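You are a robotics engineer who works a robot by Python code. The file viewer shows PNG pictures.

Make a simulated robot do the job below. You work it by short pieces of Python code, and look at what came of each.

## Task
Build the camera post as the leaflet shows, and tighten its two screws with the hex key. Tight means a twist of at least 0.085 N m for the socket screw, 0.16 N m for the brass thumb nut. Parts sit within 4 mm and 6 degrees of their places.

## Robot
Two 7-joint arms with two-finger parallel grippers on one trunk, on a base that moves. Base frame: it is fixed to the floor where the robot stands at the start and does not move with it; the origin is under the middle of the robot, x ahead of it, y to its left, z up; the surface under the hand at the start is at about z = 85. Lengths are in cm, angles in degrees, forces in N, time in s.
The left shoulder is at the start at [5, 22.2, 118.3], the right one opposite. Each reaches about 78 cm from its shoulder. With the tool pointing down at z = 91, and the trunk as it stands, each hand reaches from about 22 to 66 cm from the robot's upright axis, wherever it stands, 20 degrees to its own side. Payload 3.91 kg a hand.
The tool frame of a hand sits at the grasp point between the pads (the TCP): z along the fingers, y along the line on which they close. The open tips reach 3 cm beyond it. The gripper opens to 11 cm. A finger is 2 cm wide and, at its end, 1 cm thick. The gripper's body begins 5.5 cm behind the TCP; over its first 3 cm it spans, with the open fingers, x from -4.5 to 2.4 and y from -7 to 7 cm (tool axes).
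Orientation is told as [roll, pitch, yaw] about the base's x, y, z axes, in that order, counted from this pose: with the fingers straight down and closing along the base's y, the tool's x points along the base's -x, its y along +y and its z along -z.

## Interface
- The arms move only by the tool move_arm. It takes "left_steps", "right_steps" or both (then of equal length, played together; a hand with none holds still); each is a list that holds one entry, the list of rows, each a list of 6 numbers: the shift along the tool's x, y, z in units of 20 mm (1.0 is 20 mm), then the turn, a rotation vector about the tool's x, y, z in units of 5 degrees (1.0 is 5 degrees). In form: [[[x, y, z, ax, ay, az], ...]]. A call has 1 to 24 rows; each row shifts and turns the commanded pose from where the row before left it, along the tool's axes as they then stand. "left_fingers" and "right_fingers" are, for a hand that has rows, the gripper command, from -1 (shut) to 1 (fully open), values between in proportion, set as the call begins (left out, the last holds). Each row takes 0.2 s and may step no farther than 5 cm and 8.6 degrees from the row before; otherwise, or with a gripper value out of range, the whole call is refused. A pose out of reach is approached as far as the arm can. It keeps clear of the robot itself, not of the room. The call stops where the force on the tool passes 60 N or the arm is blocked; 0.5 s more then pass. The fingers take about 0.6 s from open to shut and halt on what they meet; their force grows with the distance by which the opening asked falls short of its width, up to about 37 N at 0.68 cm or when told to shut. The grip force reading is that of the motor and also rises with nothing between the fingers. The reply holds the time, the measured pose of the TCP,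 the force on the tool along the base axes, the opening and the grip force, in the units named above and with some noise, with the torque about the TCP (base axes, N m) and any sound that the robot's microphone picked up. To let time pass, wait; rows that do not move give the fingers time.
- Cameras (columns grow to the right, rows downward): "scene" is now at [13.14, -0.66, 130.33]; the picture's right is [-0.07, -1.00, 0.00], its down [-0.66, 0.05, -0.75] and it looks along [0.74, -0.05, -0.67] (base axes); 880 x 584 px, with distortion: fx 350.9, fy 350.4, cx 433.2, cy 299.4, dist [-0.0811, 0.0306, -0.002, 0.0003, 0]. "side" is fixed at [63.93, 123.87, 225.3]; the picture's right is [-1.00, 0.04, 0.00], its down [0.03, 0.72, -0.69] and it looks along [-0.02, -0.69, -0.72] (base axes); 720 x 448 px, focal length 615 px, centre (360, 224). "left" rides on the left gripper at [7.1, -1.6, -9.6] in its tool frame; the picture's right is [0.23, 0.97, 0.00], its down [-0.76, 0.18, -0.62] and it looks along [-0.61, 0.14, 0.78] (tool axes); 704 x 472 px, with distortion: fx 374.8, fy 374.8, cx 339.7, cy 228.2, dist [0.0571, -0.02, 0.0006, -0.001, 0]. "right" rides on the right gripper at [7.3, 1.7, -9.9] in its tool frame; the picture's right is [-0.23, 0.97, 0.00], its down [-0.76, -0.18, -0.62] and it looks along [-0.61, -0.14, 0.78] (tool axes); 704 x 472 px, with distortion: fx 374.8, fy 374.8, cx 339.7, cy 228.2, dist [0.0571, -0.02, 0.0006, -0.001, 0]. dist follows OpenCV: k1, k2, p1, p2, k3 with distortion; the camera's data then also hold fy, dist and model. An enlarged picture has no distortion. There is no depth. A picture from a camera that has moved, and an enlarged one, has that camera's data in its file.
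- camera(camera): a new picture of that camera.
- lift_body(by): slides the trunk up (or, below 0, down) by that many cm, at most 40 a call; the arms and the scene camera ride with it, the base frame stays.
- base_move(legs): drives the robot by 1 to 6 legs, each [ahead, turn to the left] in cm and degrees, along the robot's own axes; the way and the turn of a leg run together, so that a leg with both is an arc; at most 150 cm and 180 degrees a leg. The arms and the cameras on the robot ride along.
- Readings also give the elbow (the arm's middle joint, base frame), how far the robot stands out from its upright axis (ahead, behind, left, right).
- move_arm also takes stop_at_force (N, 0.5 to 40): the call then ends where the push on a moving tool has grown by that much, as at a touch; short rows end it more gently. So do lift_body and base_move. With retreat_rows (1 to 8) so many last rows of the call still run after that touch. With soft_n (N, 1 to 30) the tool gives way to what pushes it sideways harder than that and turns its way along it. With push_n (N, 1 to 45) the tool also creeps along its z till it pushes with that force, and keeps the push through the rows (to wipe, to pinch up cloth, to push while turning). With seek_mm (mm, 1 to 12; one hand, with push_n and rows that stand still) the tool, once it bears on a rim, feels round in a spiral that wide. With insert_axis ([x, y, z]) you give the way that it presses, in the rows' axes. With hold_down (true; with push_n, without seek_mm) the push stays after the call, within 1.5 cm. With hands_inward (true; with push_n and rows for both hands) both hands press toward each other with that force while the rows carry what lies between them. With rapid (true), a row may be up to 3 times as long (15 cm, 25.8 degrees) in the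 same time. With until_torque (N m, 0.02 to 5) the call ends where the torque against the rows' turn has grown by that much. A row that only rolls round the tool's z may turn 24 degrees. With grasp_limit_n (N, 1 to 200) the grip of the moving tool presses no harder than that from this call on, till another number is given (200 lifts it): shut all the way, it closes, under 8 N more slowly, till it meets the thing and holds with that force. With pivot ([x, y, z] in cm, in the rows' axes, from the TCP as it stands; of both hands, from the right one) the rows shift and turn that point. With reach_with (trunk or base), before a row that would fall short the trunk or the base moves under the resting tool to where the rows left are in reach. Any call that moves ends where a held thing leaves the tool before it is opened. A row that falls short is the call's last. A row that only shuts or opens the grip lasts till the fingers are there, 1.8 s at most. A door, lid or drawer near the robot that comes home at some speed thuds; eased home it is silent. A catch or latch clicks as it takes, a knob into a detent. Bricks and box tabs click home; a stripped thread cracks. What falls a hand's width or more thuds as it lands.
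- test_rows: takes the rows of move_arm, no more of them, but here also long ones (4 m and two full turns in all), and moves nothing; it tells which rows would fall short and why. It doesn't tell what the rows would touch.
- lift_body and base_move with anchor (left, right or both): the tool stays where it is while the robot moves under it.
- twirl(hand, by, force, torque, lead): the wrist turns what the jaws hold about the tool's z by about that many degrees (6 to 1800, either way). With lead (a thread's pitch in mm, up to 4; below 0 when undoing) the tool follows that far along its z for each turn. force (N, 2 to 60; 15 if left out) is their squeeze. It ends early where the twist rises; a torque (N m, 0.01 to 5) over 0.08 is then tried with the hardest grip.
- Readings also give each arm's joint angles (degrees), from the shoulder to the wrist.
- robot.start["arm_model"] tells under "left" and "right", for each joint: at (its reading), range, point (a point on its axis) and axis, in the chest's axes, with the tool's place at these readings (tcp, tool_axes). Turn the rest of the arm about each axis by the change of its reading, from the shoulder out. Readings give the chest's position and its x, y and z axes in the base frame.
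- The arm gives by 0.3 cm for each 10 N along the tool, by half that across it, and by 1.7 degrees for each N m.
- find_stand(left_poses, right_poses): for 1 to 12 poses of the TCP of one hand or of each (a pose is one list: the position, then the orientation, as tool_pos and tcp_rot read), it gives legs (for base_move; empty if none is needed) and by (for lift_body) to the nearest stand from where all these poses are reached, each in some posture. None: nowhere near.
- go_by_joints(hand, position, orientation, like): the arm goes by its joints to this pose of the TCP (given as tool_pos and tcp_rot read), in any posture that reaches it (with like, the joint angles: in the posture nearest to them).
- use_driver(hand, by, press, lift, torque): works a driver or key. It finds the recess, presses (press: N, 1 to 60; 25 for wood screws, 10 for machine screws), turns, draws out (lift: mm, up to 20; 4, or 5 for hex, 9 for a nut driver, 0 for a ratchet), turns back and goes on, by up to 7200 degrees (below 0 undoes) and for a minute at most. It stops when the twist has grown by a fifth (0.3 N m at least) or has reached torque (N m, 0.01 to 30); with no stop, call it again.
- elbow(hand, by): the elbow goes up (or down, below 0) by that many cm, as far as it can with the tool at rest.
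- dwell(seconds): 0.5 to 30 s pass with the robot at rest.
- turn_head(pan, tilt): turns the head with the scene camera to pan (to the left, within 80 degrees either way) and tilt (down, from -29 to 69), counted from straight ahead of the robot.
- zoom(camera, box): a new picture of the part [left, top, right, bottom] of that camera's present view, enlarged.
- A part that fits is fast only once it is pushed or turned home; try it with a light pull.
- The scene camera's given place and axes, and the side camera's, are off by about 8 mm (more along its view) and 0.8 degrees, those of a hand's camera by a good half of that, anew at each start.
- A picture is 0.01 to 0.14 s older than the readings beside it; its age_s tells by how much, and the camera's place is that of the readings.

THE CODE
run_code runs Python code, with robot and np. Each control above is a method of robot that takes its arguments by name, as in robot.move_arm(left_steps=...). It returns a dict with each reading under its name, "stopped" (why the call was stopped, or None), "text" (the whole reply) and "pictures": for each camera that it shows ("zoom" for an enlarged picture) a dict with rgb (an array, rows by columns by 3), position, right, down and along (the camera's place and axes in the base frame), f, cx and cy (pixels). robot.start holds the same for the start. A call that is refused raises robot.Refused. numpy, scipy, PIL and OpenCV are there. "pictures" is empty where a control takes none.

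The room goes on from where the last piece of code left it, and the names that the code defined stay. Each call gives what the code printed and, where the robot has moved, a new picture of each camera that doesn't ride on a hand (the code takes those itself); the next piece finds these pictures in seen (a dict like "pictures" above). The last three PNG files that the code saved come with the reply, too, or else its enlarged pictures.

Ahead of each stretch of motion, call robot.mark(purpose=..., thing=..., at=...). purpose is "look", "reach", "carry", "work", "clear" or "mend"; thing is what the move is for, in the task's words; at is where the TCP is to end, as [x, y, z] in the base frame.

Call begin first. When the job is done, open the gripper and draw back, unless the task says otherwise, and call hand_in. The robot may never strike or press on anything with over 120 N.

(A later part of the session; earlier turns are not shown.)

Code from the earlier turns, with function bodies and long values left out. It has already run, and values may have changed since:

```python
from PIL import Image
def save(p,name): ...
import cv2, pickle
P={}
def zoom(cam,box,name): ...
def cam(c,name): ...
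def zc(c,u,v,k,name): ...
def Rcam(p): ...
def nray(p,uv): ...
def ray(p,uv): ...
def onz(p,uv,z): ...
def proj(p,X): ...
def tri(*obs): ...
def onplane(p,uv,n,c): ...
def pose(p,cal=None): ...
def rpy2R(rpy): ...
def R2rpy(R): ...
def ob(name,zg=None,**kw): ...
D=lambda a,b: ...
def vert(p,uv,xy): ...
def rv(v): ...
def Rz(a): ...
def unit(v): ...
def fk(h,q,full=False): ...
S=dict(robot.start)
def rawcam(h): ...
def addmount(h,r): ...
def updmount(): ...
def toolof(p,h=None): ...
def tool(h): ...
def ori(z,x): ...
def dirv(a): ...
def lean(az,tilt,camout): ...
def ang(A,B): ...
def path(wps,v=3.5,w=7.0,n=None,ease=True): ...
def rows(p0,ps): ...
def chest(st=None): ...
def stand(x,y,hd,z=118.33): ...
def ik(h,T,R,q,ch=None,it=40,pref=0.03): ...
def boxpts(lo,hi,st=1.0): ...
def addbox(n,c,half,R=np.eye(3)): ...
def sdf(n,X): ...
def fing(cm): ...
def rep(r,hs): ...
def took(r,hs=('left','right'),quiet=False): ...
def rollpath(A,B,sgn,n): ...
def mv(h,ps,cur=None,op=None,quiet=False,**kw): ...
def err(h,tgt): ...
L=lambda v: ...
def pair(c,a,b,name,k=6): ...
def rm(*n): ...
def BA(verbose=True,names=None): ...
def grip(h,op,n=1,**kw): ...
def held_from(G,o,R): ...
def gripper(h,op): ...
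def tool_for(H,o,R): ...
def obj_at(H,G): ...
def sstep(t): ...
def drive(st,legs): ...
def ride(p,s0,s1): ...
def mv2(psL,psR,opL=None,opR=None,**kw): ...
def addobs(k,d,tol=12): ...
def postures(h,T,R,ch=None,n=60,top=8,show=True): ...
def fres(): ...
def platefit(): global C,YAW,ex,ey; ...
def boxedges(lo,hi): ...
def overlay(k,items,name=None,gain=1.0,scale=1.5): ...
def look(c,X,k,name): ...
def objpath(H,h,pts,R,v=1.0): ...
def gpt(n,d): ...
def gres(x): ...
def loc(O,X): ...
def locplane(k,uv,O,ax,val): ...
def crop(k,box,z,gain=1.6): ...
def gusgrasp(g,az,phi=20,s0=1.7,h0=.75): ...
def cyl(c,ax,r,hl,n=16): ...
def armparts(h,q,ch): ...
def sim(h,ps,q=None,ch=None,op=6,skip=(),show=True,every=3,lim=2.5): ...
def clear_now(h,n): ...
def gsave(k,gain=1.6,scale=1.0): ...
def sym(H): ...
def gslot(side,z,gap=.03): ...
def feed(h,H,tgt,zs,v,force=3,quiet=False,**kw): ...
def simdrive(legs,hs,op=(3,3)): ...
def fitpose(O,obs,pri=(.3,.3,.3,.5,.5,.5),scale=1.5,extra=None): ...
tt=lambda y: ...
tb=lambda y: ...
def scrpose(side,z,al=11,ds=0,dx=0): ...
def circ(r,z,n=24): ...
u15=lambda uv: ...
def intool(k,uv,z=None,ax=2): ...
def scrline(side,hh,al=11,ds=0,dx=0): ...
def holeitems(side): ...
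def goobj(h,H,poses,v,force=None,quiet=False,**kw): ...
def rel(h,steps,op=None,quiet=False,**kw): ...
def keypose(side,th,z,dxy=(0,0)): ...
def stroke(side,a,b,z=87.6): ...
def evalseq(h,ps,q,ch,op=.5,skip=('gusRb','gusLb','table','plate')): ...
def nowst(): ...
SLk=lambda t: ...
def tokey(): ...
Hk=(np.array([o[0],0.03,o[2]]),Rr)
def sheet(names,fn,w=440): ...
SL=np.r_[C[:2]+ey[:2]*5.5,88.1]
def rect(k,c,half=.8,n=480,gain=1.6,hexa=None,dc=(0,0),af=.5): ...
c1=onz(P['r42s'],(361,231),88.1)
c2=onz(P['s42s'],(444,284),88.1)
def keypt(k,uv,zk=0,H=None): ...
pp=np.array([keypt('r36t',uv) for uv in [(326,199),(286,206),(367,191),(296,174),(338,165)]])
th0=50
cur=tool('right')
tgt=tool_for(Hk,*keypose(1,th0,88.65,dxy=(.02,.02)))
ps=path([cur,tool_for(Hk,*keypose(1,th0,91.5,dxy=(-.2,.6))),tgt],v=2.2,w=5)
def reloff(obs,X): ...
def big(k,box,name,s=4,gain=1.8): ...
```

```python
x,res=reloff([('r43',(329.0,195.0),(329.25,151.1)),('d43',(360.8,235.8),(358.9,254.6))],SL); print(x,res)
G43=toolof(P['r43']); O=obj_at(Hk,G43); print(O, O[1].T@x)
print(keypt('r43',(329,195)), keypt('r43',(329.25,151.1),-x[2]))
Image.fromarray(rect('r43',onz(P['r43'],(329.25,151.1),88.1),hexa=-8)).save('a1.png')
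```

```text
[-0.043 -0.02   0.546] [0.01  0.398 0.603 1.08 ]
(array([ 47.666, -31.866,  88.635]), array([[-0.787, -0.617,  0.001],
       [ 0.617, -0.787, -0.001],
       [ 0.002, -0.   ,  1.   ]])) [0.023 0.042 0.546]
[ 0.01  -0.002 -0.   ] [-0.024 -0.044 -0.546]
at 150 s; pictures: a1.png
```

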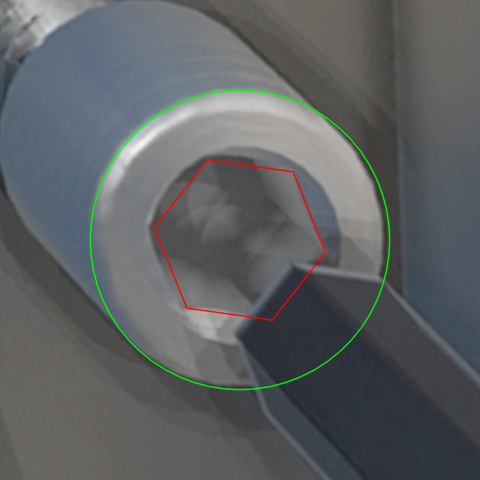

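```python
ka=-Hk[1][:,2]; kx=Hk[1][:,0]; ky=Hk[1][:,1]
def krows(steps):
    "steps: (dx,dy,dz in key frame cm, dtheta ccw deg)"
    return [[float(a) for a in np.r_[Hk[1]@np.array(s[:3],float)/2,-ka*s[3]/5]] for s in steps]
def kmove(steps,quiet=False,**kw):
    r=took(robot.move_arm(right_steps=[krows(steps)],pivot=[float(a) for a in Hk[0]],**kw),['right'],quiet); return r
print([k for k in S.keys()])
robot.mark(purpose='work',thing='left socket screw',at=L(tool_for(Hk,*keypose(1,52,87.75))[0]))
r=kmove([(-.02,-.04,-.2,2.5),(0,0,-.15,0)]+[(0,0,-.08,0)]*9,stop_at_force=3)
print(r['text'][:900])
zoom('right',[275,40,395,120],'r44'); print(obj_at(Hk,toolof(P['r44']))[0])
```

```text
['stopped', 'text', 'time', 'left_tool_pos', 'left_tcp_rot', 'left_wrist_force', 'left_ft_torque', 'left_opening', 'left_grasp_force', 'left_joint angles', 'left_elbow', 'right_tool_pos', 'right_tcp_rot', 'right_wrist_force', 'right_ft_torque', 'right_opening', 'right_grasp_force', 'right_joint angles', 'right_elbow', 'trunk travel left (down, up)', 'robot x, y, heading', 'stands out', 'chest position', 'chest axes', 'head pan, tilt', 'pictures', 'arm_model', "left joints allow a turn about the tool's z of", 'left_mean force', 'right_mean force', "right joints allow a turn about the tool's z of", 'stopped in row 7 (left hand)', 'stops so far', 'stopped in leg 1', 'stopped in row 10 (right hand)', 'stopped in row 13 (right hand)', 'stopped in row 14 (left hand)', 'stopped in row 10 (left hand)', 'stopped in row 12 (right hand)']
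right pos [46.55, -31.12, 96.65] F [-0.5, -0.7, 0.1] M [-0.02, -0.03, 0.02] open 0.43 grip 36.7 q [105.8, 41.3, -126.9, 123.2, -121.8, 66.4, -72.5] elb [25.51, -47.33, 127.83]
t 152.9 stopped stopped in row 11 (right hand): the force on the tool changed by as much as was asked; the commanded pose now lies on the row's line, as far along as the tool got chest [13.02, 0.51, 122.31] {"right joints allow a turn about the tool's z of": [300.0, -110.0], 'stops so far': 1, 'stopped in row 11 (right hand)': "the force on the tool changed by as much as was asked; the commanded pose now lies on the row's line, as far along as the tool got"}
time: 152.9
left_tool_pos: [52.85, 28.62, 108.11]
left_tcp_rot: [0.0, 0.0, 0.5]
left_wrist_force: [-1.1, -0.5, 0.2]
left_ft_torque: [-0.01, -0.02, 0.0]
left_opening: 1.98
left_grasp_force: 0.0
left_joint angles: [93.0, 99.9, -82.3, 127.9, 96.1, -98.7, 48.9]
left_elbow: [32.67, 48.66, 122.72]
right_tool_pos: [46.55, -31.12, 96.65]
right_tcp_rot: [0.4, -25.0, -36.1]
right_wrist_force: [-0.5, -0.7, 0.1]
right_ft_torque: [-0.02, -0.03, 0.02]
right_opening: 0.43
right_grasp_force: 36.7
right_joint angles: [105.8, 41.3, -126.9, 123.2, -121.8, 66.4, -72.5]
right_elbow: [25.51, -47.33, 127.83]
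right joints allow a turn about the tool's z of: [300.0, -110.0]
trunk travel left (down, up): [-46.6, 1.6]
robot x, y, heading: [12.85, 0.21, -20.0]
stands out: [44.7, 29.3, 57.9, 47.7]
chest position: [13.02, 0.51, 122.31]
chest axes: [[0.9404, -0.3402, 0.0001], [0.3402, 0.9404, 0.0], [-0.0001, 0.0, 1.0]
[ 47.557 -31.974  87.746]
at 153 s; pictures: scene, side, r44.png
```

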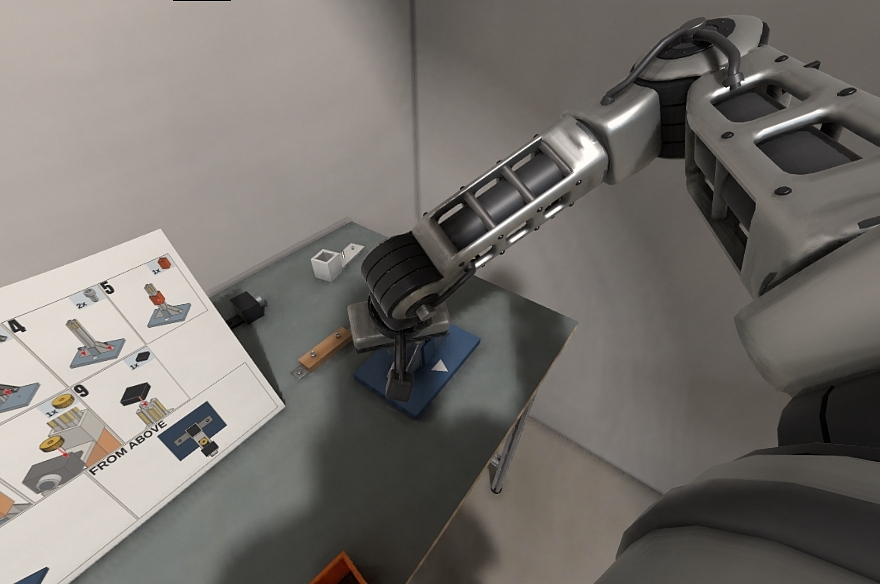

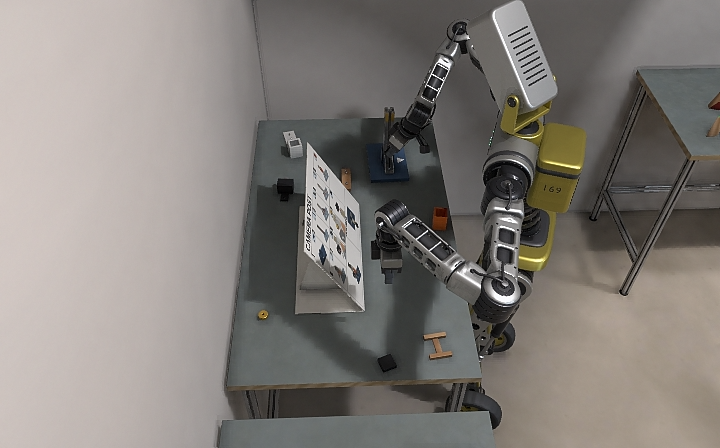

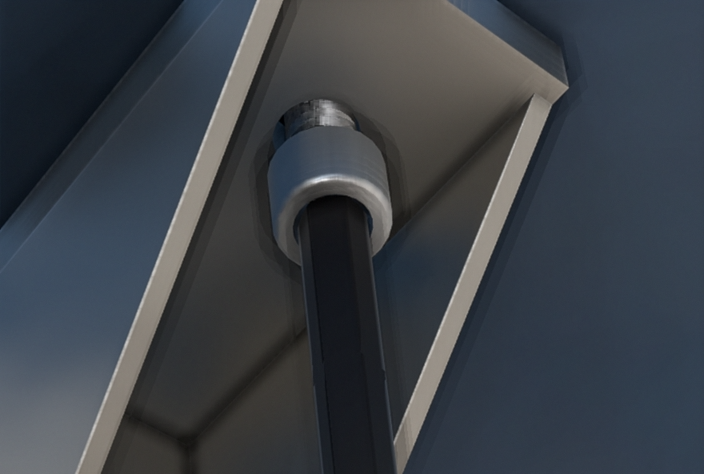

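```python
TH=52.5
def kstate(name=None):
    G=tool('right'); O=obj_at(Hk,G); az=np.degrees(np.arctan2(O[1][1,0],O[1][0,0])); return O,az
def fk_(r,key='right_mean force'):
    R=rpy2R(r['right_tcp_rot'])@Hk[1]; F=np.array(r.get(key,r['right_wrist_force'])); return (R.T@F).round(1)
for i in range(3):
    r=kmove([(0,0,-.006,-8)]*5+[(0,0,0,0)]*2,stop_at_force=5,quiet=True)
    print(r['stopped'],'F',r.get('right_mean force'),'Fkey',fk_(r),'M',r['right_ft_torque'],'q',np.round(r['right_joint angles']),'open',r['right_opening'])
    zoom('right',[275,40,395,120],'r45_%d'%i)
    if r['stopped'] or np.linalg.norm(fk_(r)[:2])>2.5: break
    TH-=40
print(kstate())
```

```text
None F [-0.61, 0.44, 1.69] Fkey [0.6 0.5 1.7] M [0.05, 0.01, -0.01] q [ 100.   31. -119.  112. -108.   83.  -40.] open 0.43
None F [0.17, 0.34, 2.59] Fkey [ 0.4 -0.   2.6] M [-0.03, 0.0, -0.03] q [  97.   25. -115.   95.  -92.   92.  -15.] open 0.43
None F [0.75, -0.26, 3.31] Fkey [ 0.6 -0.5  3.3] M [-0.06, 0.0, 0.05] q [  93.   25. -111.   81.  -80.   96.   10.] open 0.43
((array([ 47.509, -32.032,  87.748]), array([[ 0.911, -0.412,  0.   ],
       [ 0.412,  0.911, -0.001],
       [-0.   ,  0.001,  1.   ]])), np.float64(24.31843858837632))
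at 158 s; pictures: scene, side, r45_0.png, r45_1.png, r45_2.png
```

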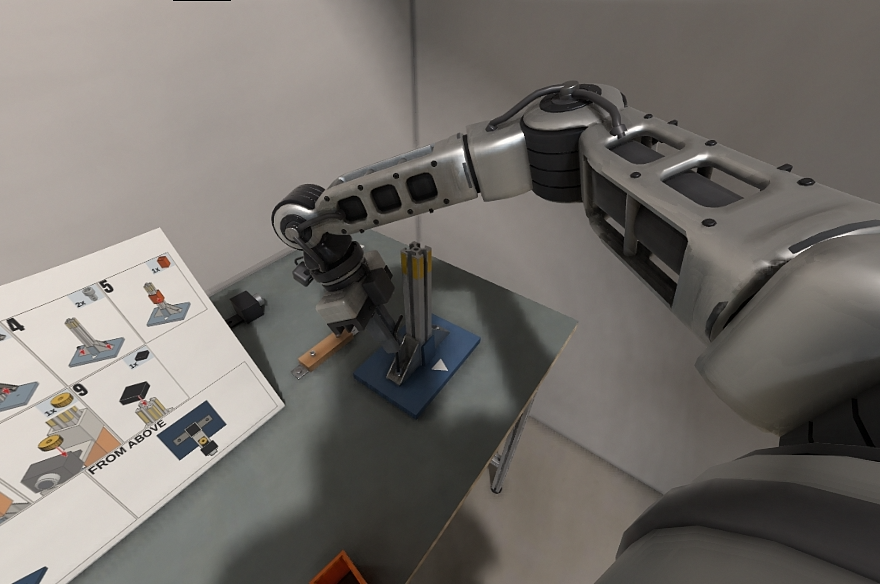

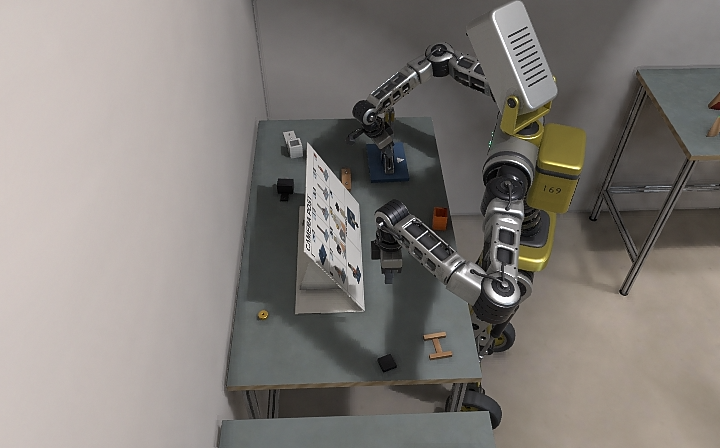

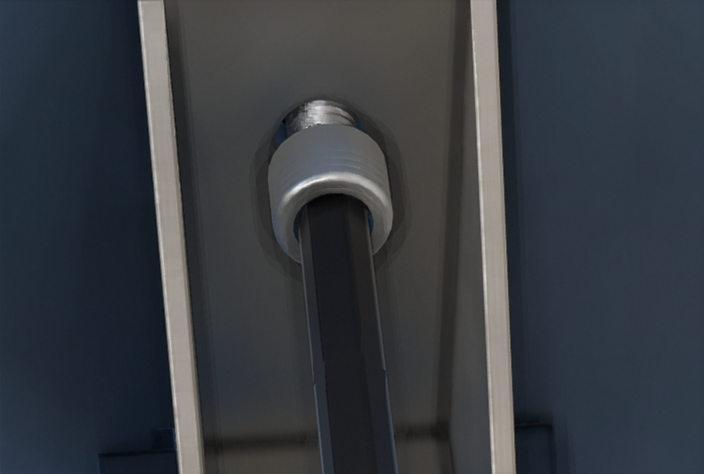

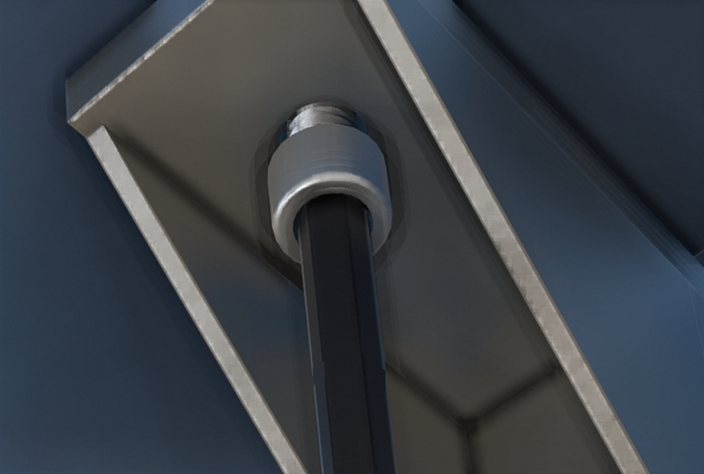

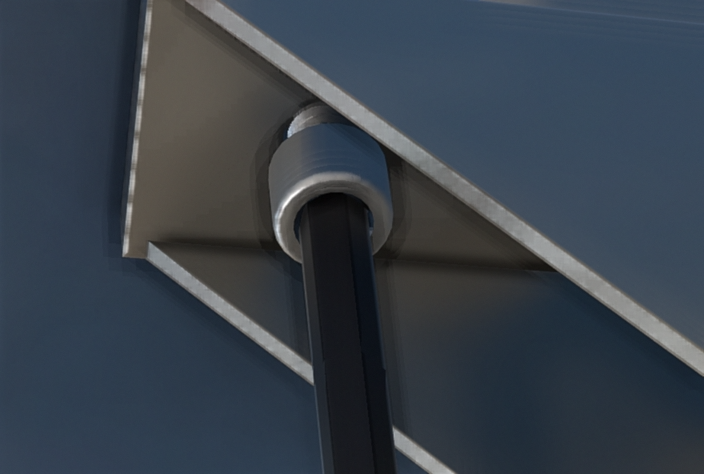

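```python
r=kmove([(0,0,.3,0),(0,0,.38,0),(0,0,0,4)]+[(0,0,0,8.4)]*13+[(0,0,0,6.8)],quiet=False)
TH+=120
zoom('right',[275,40,395,120],'r46'); big('r46',[230,70,430,250],'a1'); print(kstate()[1])
```

```text
right pos [46.7, -31.22, 97.07] F [0.1, 0.0, -0.5] M [0.03, -0.02, 0.0] open 0.43 grip 37.2 q [106.1, 42.1, -125.5, 123.6, -120.8, 67.5, -73.7] elb [24.93, -47.44, 127.49]
t 161.7 stopped None chest [13.17, 0.52, 122.22] {"right joints allow a turn about the tool's z of": [300.0, -110.0], 'stops so far': 1}
144.2390258793284
at 162 s; pictures: scene, side, r46.png, a1.png
```

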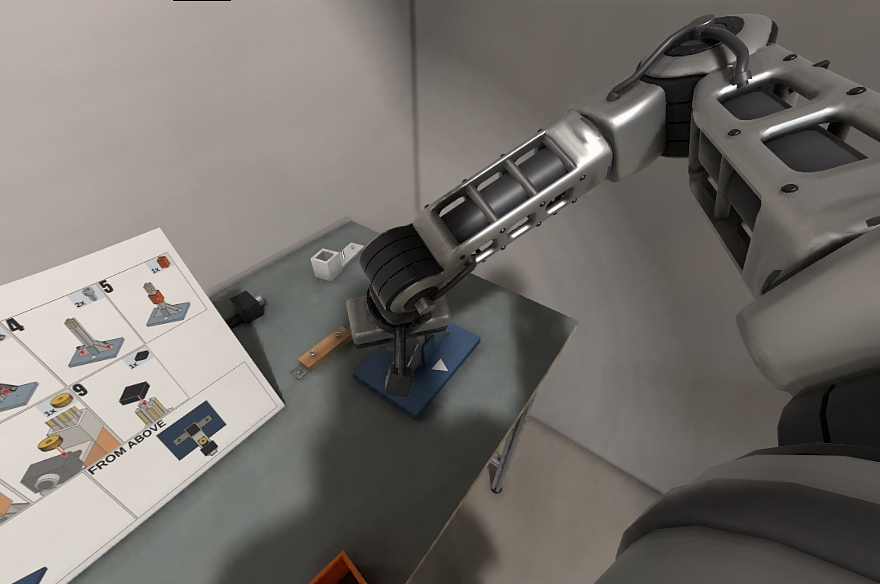

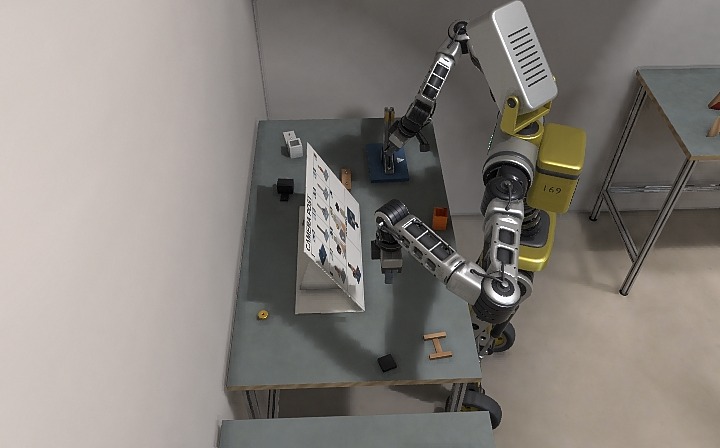

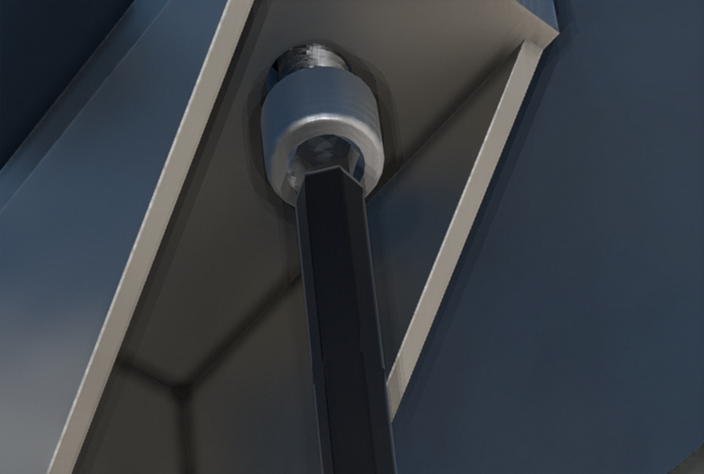

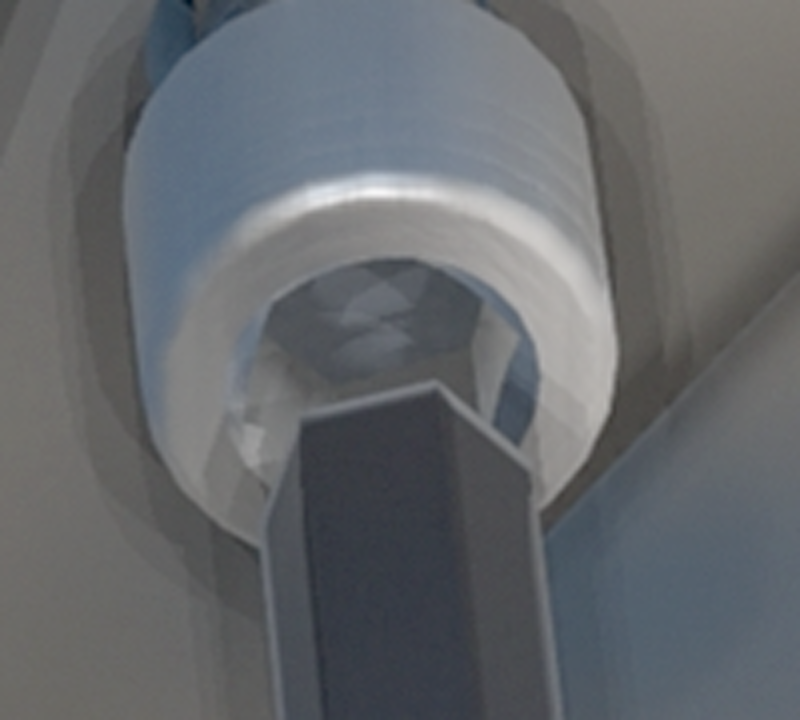

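```python
c43=onz(P['r43'],(329.25,151.1),88.1); c46=onz(P['r46'],(325.9,164.6),88.07)
Image.fromarray(np.vstack([np.hstack([rect('r43',c43,half=.55,gain=2.0),rect('r46',c46,half=.55,gain=2.0)]),np.hstack([rect('r43',c43,half=.55,hexa=-8,af=.52),rect('r46',c46,half=.55,hexa=2,af=.52)])])).save('a1.png')
print(keypt('r46',(325.9,164.6),-.3),keypt('r46',(325.9,164.6),-.35))
```

```text
[ 0.059 -0.013 -0.3  ] [ 0.017 -0.008 -0.35 ]
at 162 s; pictures: a1.png
```

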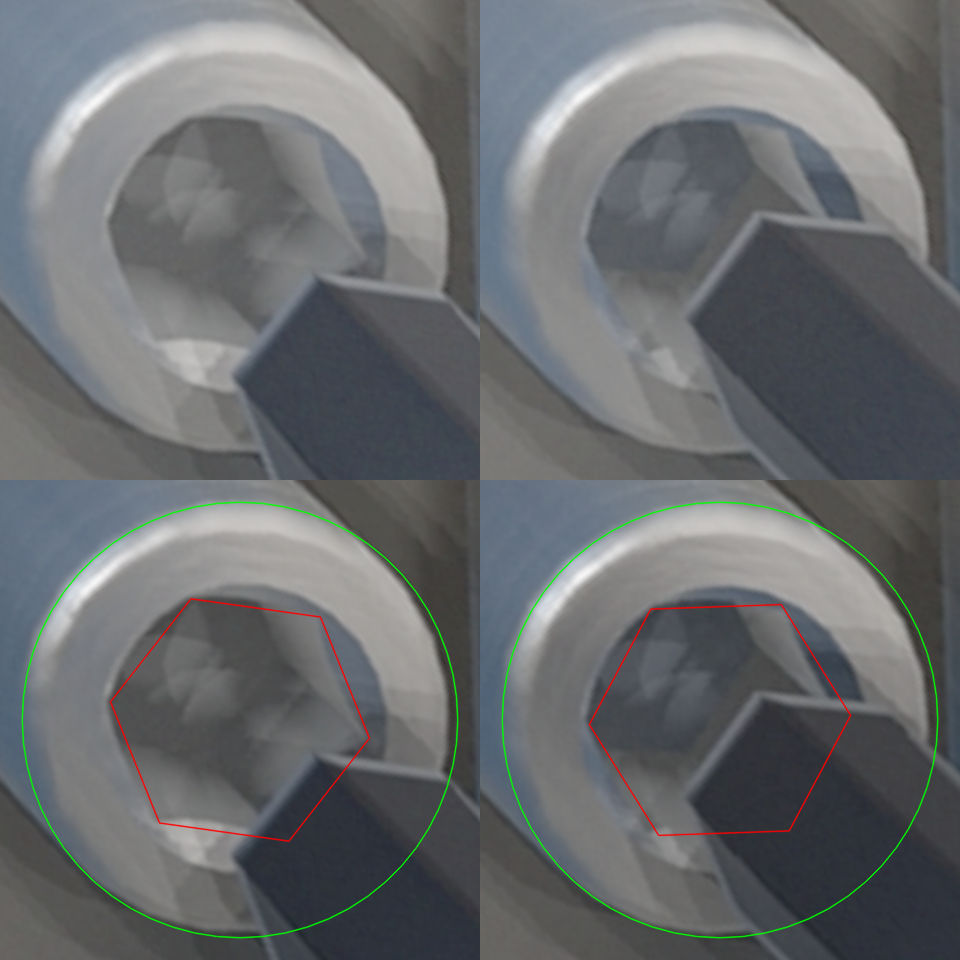

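```python
KB=[275,40,395,120]
def headpos(k,ref='r44',c0=(335.,222.)):
    "shift of the screw head in the picture against the seated reference"
    a=cv2.cvtColor(P[ref]['rgb'],cv2.COLOR_RGB2GRAY).astype(np.float32); b=cv2.cvtColor(P[k]['rgb'],cv2.COLOR_RGB2GRAY).astype(np.float32)
    t=a[160:200,285:378]; m=cv2.matchTemplate(b[90:240,250:415],t,cv2.TM_CCOEFF_NORMED); _,s,_,(x,y)=cv2.minMaxLoc(m)
    return (x+250-285,y+90-160),round(s,2)
def turnrows(a,pitch=.1,step=8.4):
    n=int(np.ceil(abs(a)/step-1e-6)); return [(0,0,-pitch*abs(a)/360*120/126/n,-a/n)]*n
def backrows(a,up=.62,down=.62,dxy=(0,0)):
    n=int(np.ceil(a/8.5)); return [(0,0,up*.5,0),(0,0,up*.5,0)]+[(0,0,0,a/n)]*(n-1)+[(dxy[0],dxy[1],0,a/n),(0,0,-down+.34,0),(0,0,-.2,0),(0,0,-.14,0)]
NS={1:1,-1:0}
def show(r,tag):
    print(tag,'stop',(r['stopped'] or '')[:60],'Fk',fk_(r),'Mz',r['right_ft_torque'][2],'t',r['time'],'op',r['right_opening'])
r=kmove([(0,0,-.25,6),(0,0,-.16,0),(0,0,-.14,0),(0,0,-.1,0),(0,0,0,0),(0,0,0,0)],stop_at_force=5,quiet=True); show(r,'seat')
zoom('right',KB,'r47'); print(headpos('r47'))
for i in range(3):
    if r['stopped']: break
    r=kmove(turnrows(126),until_torque=.15,quiet=True); show(r,'turn')
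    if r['stopped']: break
    NS[1]+=1
    r=kmove(backrows(126),stop_at_force=5,quiet=True); show(r,'seat')
    zoom('right',KB,'r47_%d'%i); hp=headpos('r47_%d'%i); print(hp,kstate()[1],np.round(r['right_joint angles']))
    if abs(hp[0][1])>8: break
```

```text
seat stop  Fk [-0.2  0.1  2.5] Mz -0.03 t 163.0 op 0.43
((1, -2), 0.98)
turn stop  Fk [1.5 0.7 2.6] Mz 0.01 t 166.4 op 0.46
seat stop  Fk [ 0.6 -0.5  1.4] Mz -0.03 t 170.7 op 0.46
((4, -6), 0.98) 150.27639593661226 [ 102.   46. -122.  124. -124.   67.  -82.]
turn stop  Fk [-0.4 -0.2 -0.6] Mz 0.02 t 174.0 op 0.46
seat stop  Fk [ 0.3 -0.2 -0.1] Mz -0.01 t 178.3 op 0.46
((3, -10), 0.98) 150.04005364914735 [ 101.   46. -121.  124. -125.   68.  -81.]
at 178 s; pictures: scene, side, r47.png, r47_0.png, r47_1.png
```

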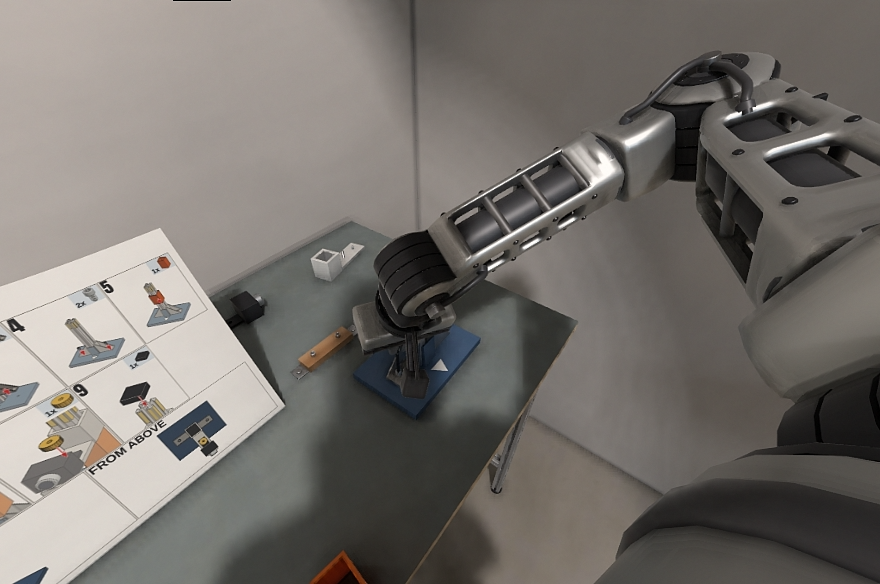

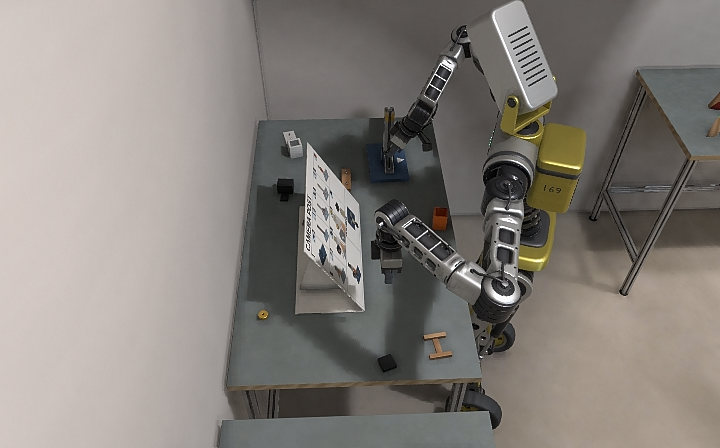

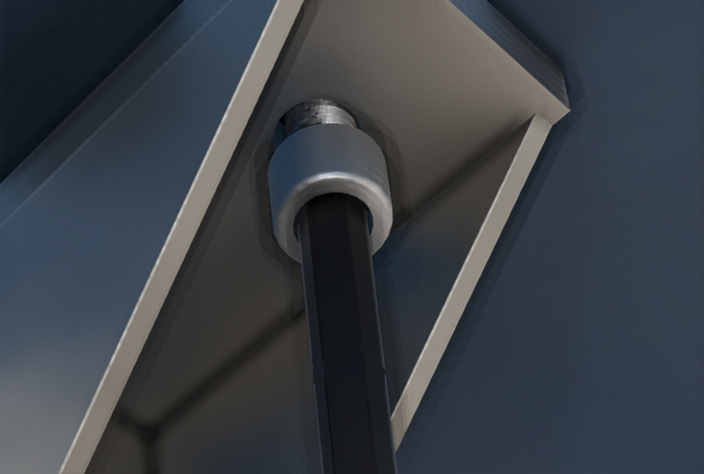

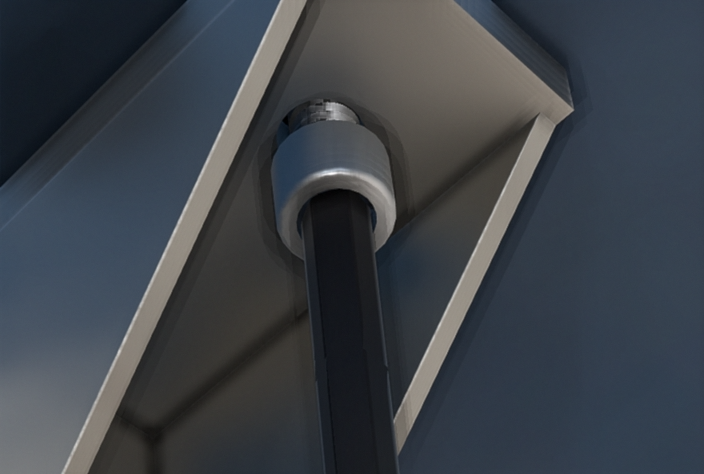

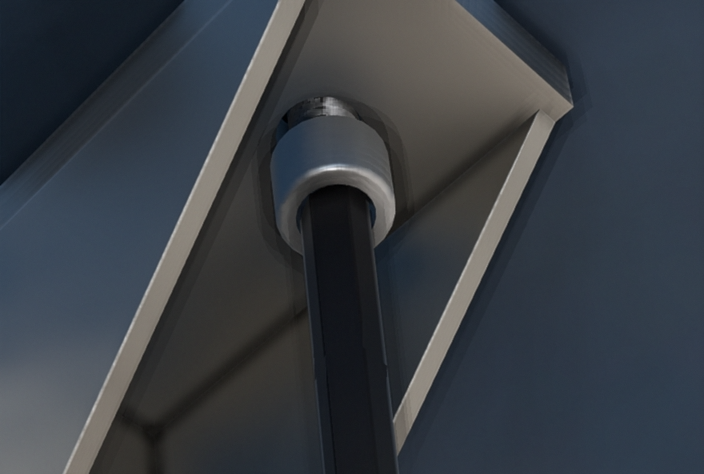

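```python
def cycle(side,n,tq=.15,a=126,step=8.4,tag='k'):
    for i in range(n):
        r=kmove([(0,0,0,s[3]) for s in turnrows(a,step=step)],until_torque=tq,push_n=3,insert_axis=[float(v) for v in ka],quiet=True); show(r,'turn')
        zoom('right',KB,tag+'e'); he=headpos(tag+'e')
        if r['stopped']: print(he); return r
        NS[side]+=1
        r=kmove(backrows(a,up=.68,down=.62),stop_at_force=5,quiet=True); show(r,'seat')
        zoom('right',KB,tag+'s'); hp=headpos(tag+'s'); print(NS,he,hp,kstate()[1].round(1),np.round(r['right_joint angles']))
        if r['stopped'] or abs(hp[0][1]-he[0][1])>12 or np.linalg.norm(fk_(r)[:2])>2.5: return r
    return r
r=cycle(1,2,tag='r48'); print(r['text'][-300:])
```

```text
turn stop  Fk [ 0.1 -1.2  3.5] Mz 0.05 t 181.7 op 0.46
seat stop  Fk [0.2 0.7 0. ] Mz -0.03 t 186.1 op 0.48
{1: 4, -1: 0} ((4, -70), 0.51) ((0, -11), 0.98) 150.3 [  99.   47. -119.  124. -124.   69.  -83.]
10.0, -100.0]
trunk travel left (down, up): [-46.5, 1.7]
robot x, y, heading: [12.85, 0.21, -20.0]
stands out: [44.6, 29.3, 58.0, 49.6]
chest position: [13.16, 0.53, 122.32]
chest axes: [[0.9404, -0.3402, -0.0001], [0.3402, 0.9404, 0.0], [0.0, 0.0, 1.0]]
head pan, tilt: [-32.1, 41.9]
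stops so far: 1
at 186 s; pictures: scene, side, r48e.png, r48s.png
```

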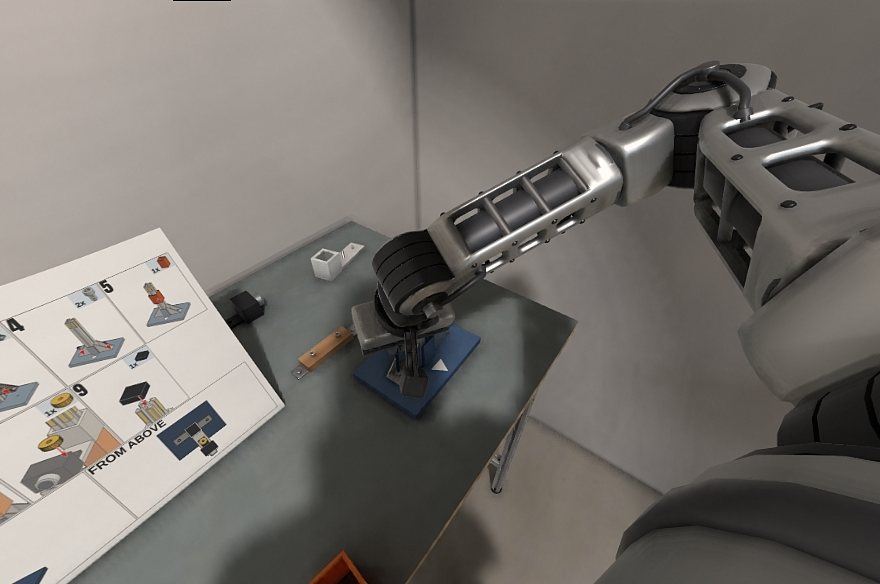

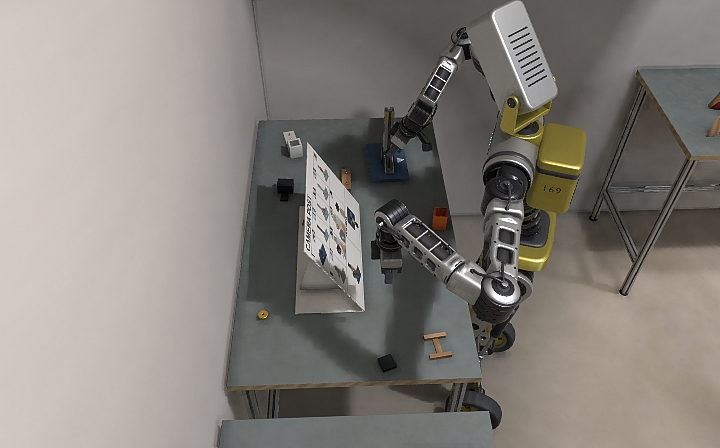

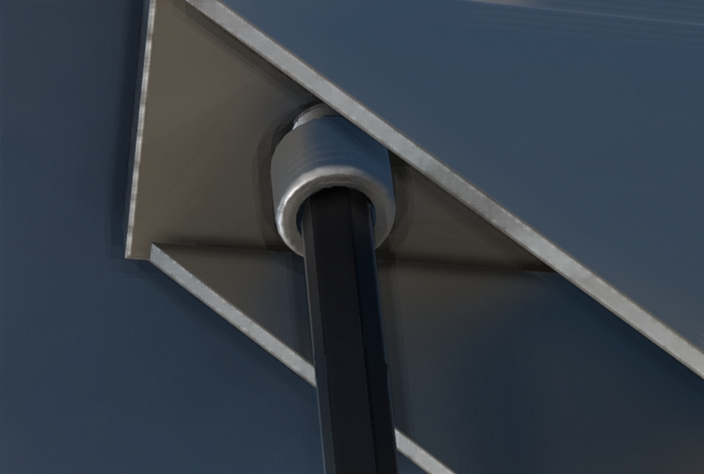

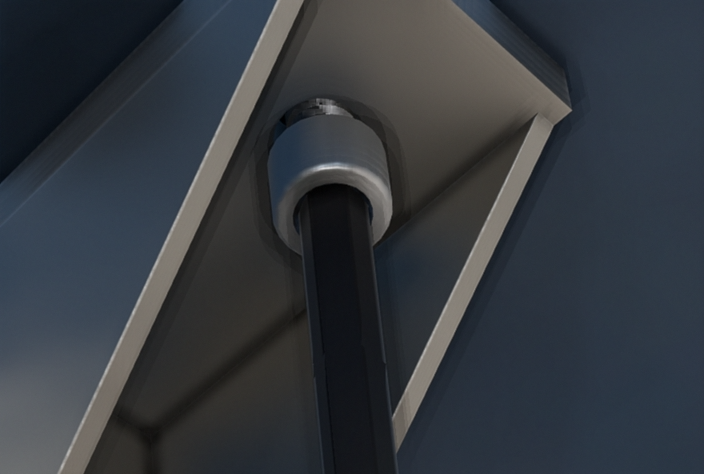

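```python
def kmeas(k):
    g=cv2.cvtColor(P[k]['rgb'],cv2.COLOR_RGB2GRAY).astype(float); g=cv2.GaussianBlur(g,(0,0),1)
    c=g[:,327:339].mean(1); dark=np.median(c[240:330])
    y=260
    while y>120 and c[y]<dark+14: y-=1
    y=y+1-(dark+14-c[y+1])/(c[y]-c[y+1])
    out=[round(y,1)]
    for yy in (290,440):
        rw=g[yy-4:yy+5].mean(0); d=np.gradient(rw); x0=int(305+(yy-290)*.095); x1=int(375+(yy-290)*.127)
        out.append(x0-12+int(np.argmin(d[x0-12:x0+12])))
    return out
for k in ['r44','r45_0','r45_1','r45_2','r47','r47_0','r47_1','r48e','r48s']: print(k,kmeas(k))
zoom('right',[200,20,480,260],'r49')
Image.fromarray(np.hstack([crop('r41',[200,200,580,474],2,2.),crop('r49',[200,200,580,474],2,2.)])).save('a1.png')
look('side',SL+[0,0,5],9,'d49')
```

```text
r44 [np.float64(194.2), 305, 320]
r45_0 [np.float64(192.5), 306, 321]
r45_1 [np.float64(192.5), 306, 321]
r45_2 [np.float64(191.6), 306, 321]
r47 [np.float64(192.1), 305, 320]
r47_0 [np.float64(188.6), 309, 322]
r47_1 [np.float64(184.1), 308, 322]
r48e [np.float64(185.6), 309, 323]
r48s [np.float64(182.9), 307, 321]
at 186 s; pictures: r49.png, a1.png, d49.png
```

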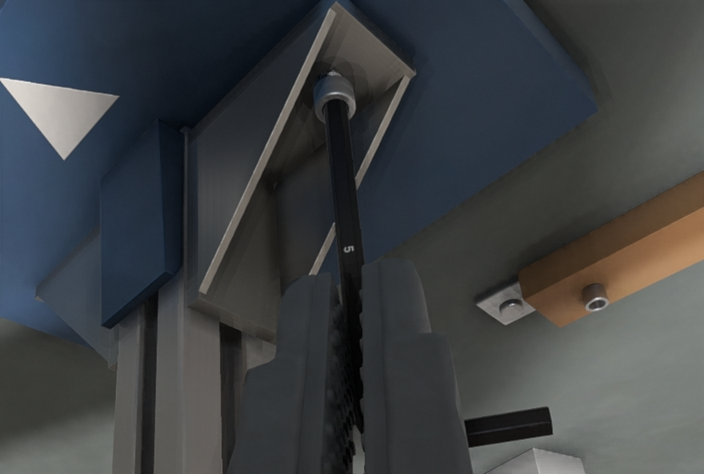

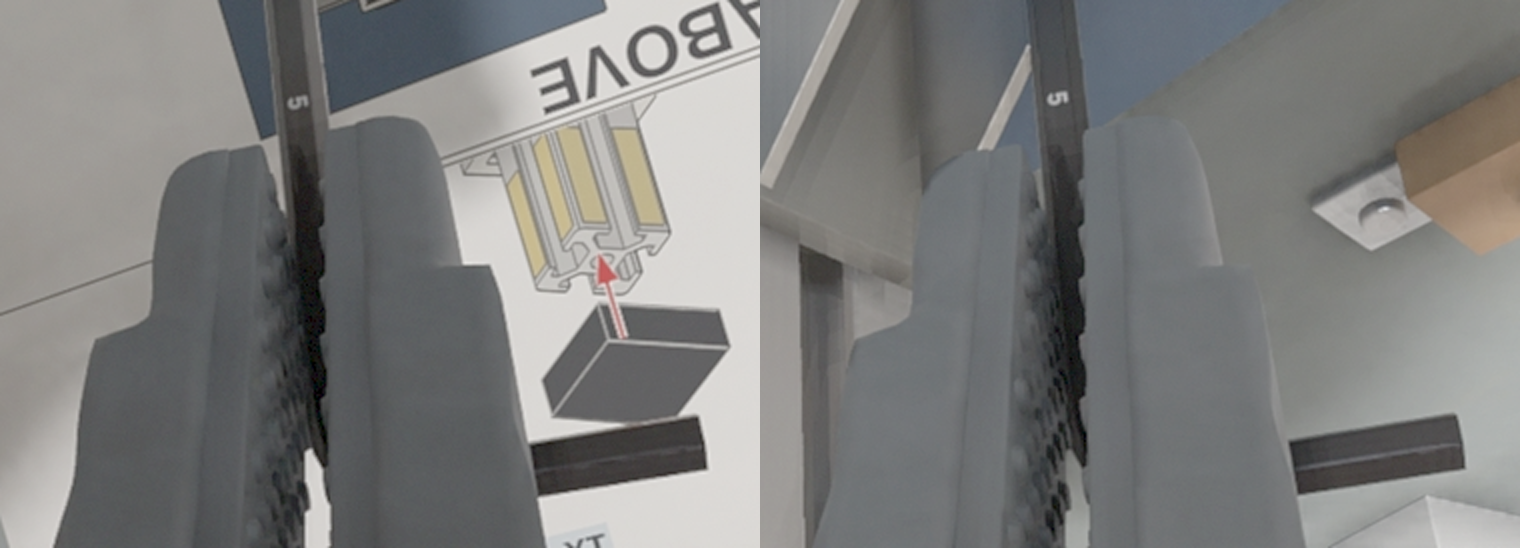

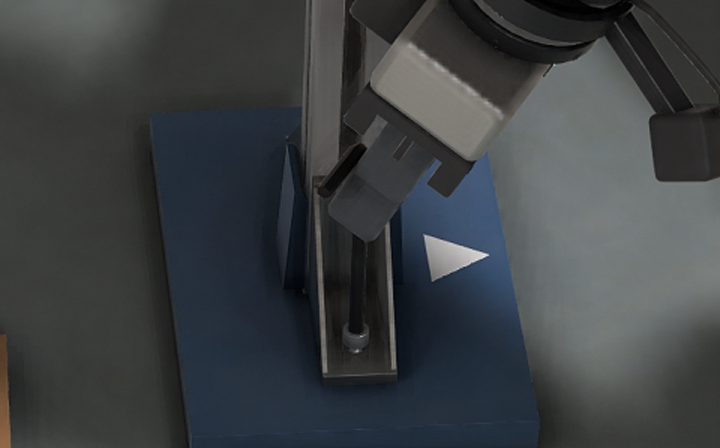

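```python
def cycle(side,n,tq=.15,a=126,step=8.4,tag='k',push=3):
    for i in range(n):
        r=kmove([(0,0,0,s[3]) for s in turnrows(a,step=step)],until_torque=tq,push_n=push,insert_axis=[float(v) for v in ka],quiet=True); show(r,'turn')
        zoom('right',KB,tag+'e'); he=kmeas(tag+'e')
        if r['stopped']: print(he); return r
        NS[side]+=1; f0=fk_(r)
        r=kmove(backrows(a,up=.68,down=.63),stop_at_force=5,quiet=True); show(r,'seat')
        zoom('right',KB,tag+'s'); hp=kmeas(tag+'s'); print(NS,np.array(he),np.array(hp),kstate()[1].round(1),np.round(r['right_joint angles']),r['right_elbow'])
        if r['stopped'] or abs(hp[0]-he[0])>10 or max(np.linalg.norm(fk_(r)[:2]),np.linalg.norm(f0[:2]))>2.8: return r
    return r
r=cycle(1,6,tag='r50'); look('side',SL,16,'d50')
```

```text
turn stop  Fk [-0.1 -1.8  2.4] Mz 0.02 t 189.5 op 0.46
seat stop  Fk [-0.5  0.9  0.3] Mz -0.02 t 193.9 op 0.47
{1: 5, -1: 0} [183.6 308.  322. ] [182.5 306.  321. ] 150.1 [  96.   48. -115.  124. -126.   71.  -84.] [23.47, -49.08, 123.74]
turn stop  Fk [-0.2 -1.1  2.6] Mz 0.02 t 197.3 op 0.47
seat stop  Fk [-0.7  0.8  0.9] Mz -0.02 t 201.6 op 0.47
{1: 6, -1: 0} [181.4 307.  322. ] [180.8 305.  320. ] 150.3 [  95.   48. -114.  124. -126.   71.  -85.] [23.19, -49.12, 123.0]
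turn stop  Fk [-2.  -2.2  3.1] Mz 0.03 t 205.0 op 0.47
seat stop  Fk [-0.8  0.7 -0.6] Mz -0.01 t 209.3 op 0.47
{1: 7, -1: 0} [179.7 307.  321. ] [176.2 304.  319. ] 150.2 [  94.   48. -113.  124. -125.   72.  -85.] [22.99, -49.14, 123.17]
at 209 s; pictures: scene, side, r50e.png, r50s.png, d50.png
```

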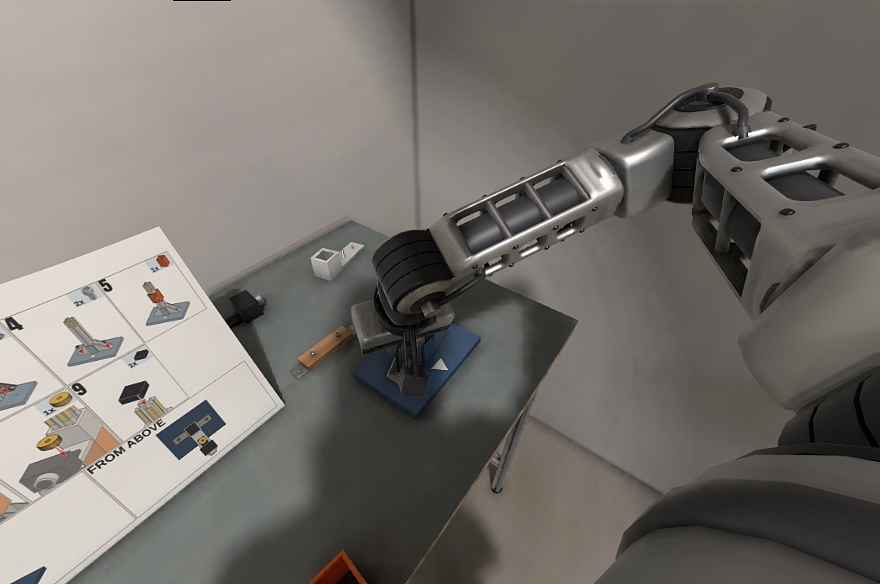

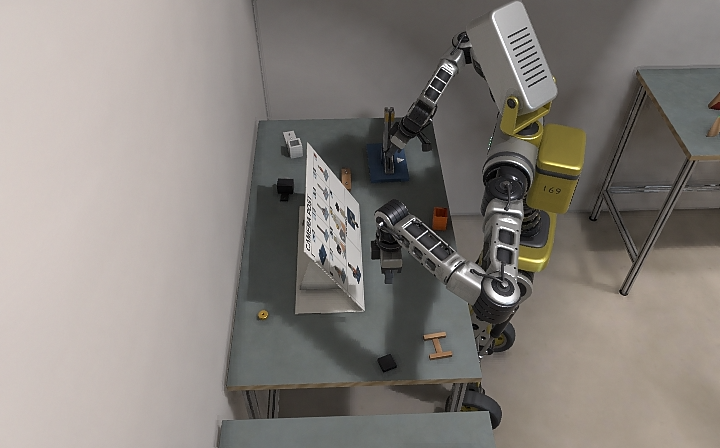

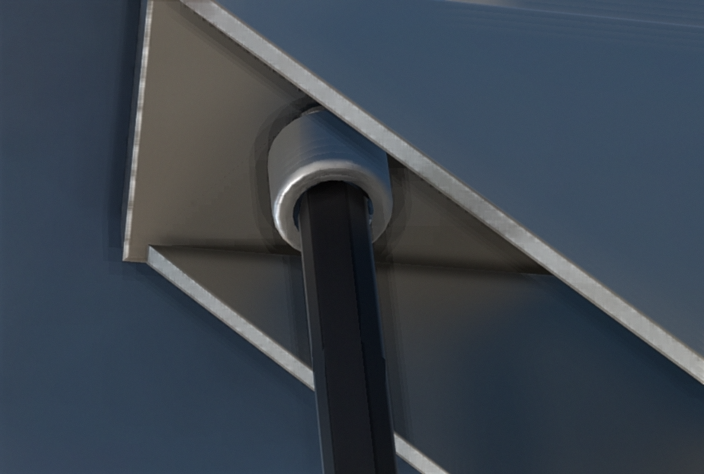

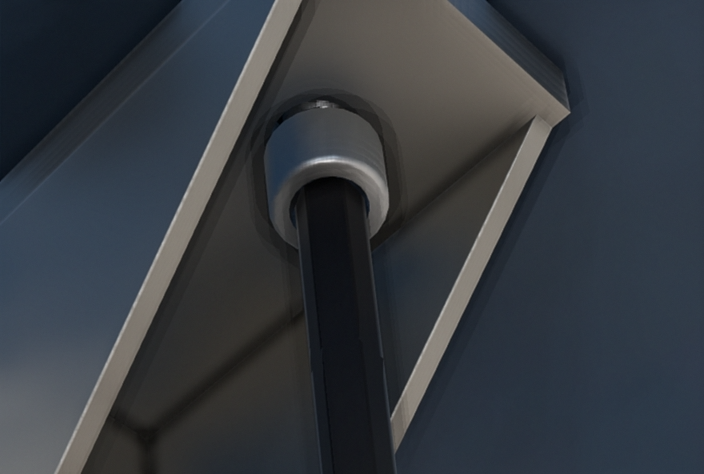

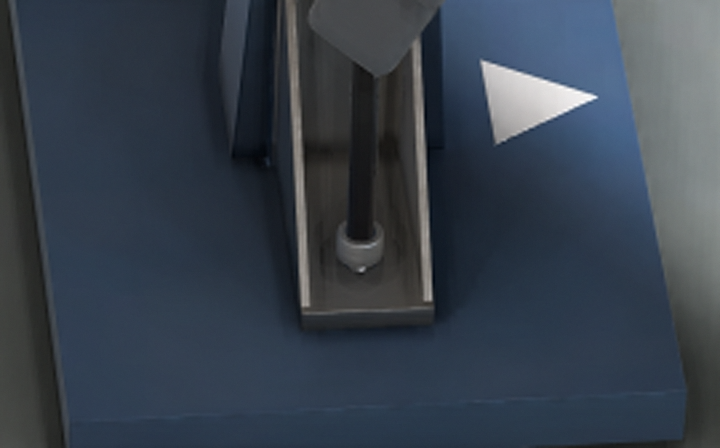

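```python
zoom('right',[200,20,480,260],'r51')
def tm(k,ref,box,m=25):
    a=cv2.cvtColor(P[ref]['rgb'],cv2.COLOR_RGB2GRAY).astype(np.float32); b=cv2.cvtColor(P[k]['rgb'],cv2.COLOR_RGB2GRAY).astype(np.float32)
    up=lambda z:cv2.resize(z,None,fx=4,fy=4,interpolation=cv2.INTER_CUBIC)
    t=up(a[box[1]:box[3],box[0]:box[2]]); x0,y0=max(box[0]-m,0),max(box[1]-m,0)
    mm=cv2.matchTemplate(up(b[y0:box[3]+m,x0:box[2]+m]),t,cv2.TM_CCOEFF_NORMED); _,s,_,(x,y)=cv2.minMaxLoc(mm); return x/4+x0-box[0],y/4+y0-box[1],round(s,2)
for k in ['r49','r51']: print(k,'label',tm(k,'r41',[342,243,356,259]),'short arm',tm(k,'r41',[520,400,560,445]),'finger',tm(k,'r41',[420,322,460,345]))
# image motion per 0.1 cm
p=P['r51']; O=obj_at(Hk,toolof(p))
for nm,X in [('tip',[0,0,.33]),('label',[.25,0,4.4]),('short',[0,-3.4,9.28])]:
    W=O[0]+O[1]@np.array(X); print(nm,proj(p,W)[0].round(1),'dx',(proj(p,W+.1*O[1][:,0])-proj(p,W))[0].round(2),'dz',(proj(p,W+.1*O[1][:,2])-proj(p,W))[0].round(2))
look('side',SL+[0,0,5],9,'d51')
Image.fromarray(np.hstack([crop('d49',[280,100,460,380],3,1.8),crop('d51',[280,100,460,380],3,1.8)])).save('a1.png')
```

```text
r49 label (-0.25, -2.0, 0.98) short arm (-0.75, -0.5, 0.86) finger (1.25, 11.0, 0.71)
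r51 label (-0.5, -3.5, 0.98) short arm (-0.75, -1.5, 0.87) finger (-9.25, 1.0, 0.71)
tip [335.2 112.6] dx [-0.94 -3.23] dz [0.35 2.94]
label [348.6 238.2] dx [-0.99 -2.95] dz [0.43 3.67]
short [559.3 418.8] dx [ 0.21 -2.31] dz [1.22 4.95]
at 209 s; pictures: r51.png, d51.png, a1.png
```

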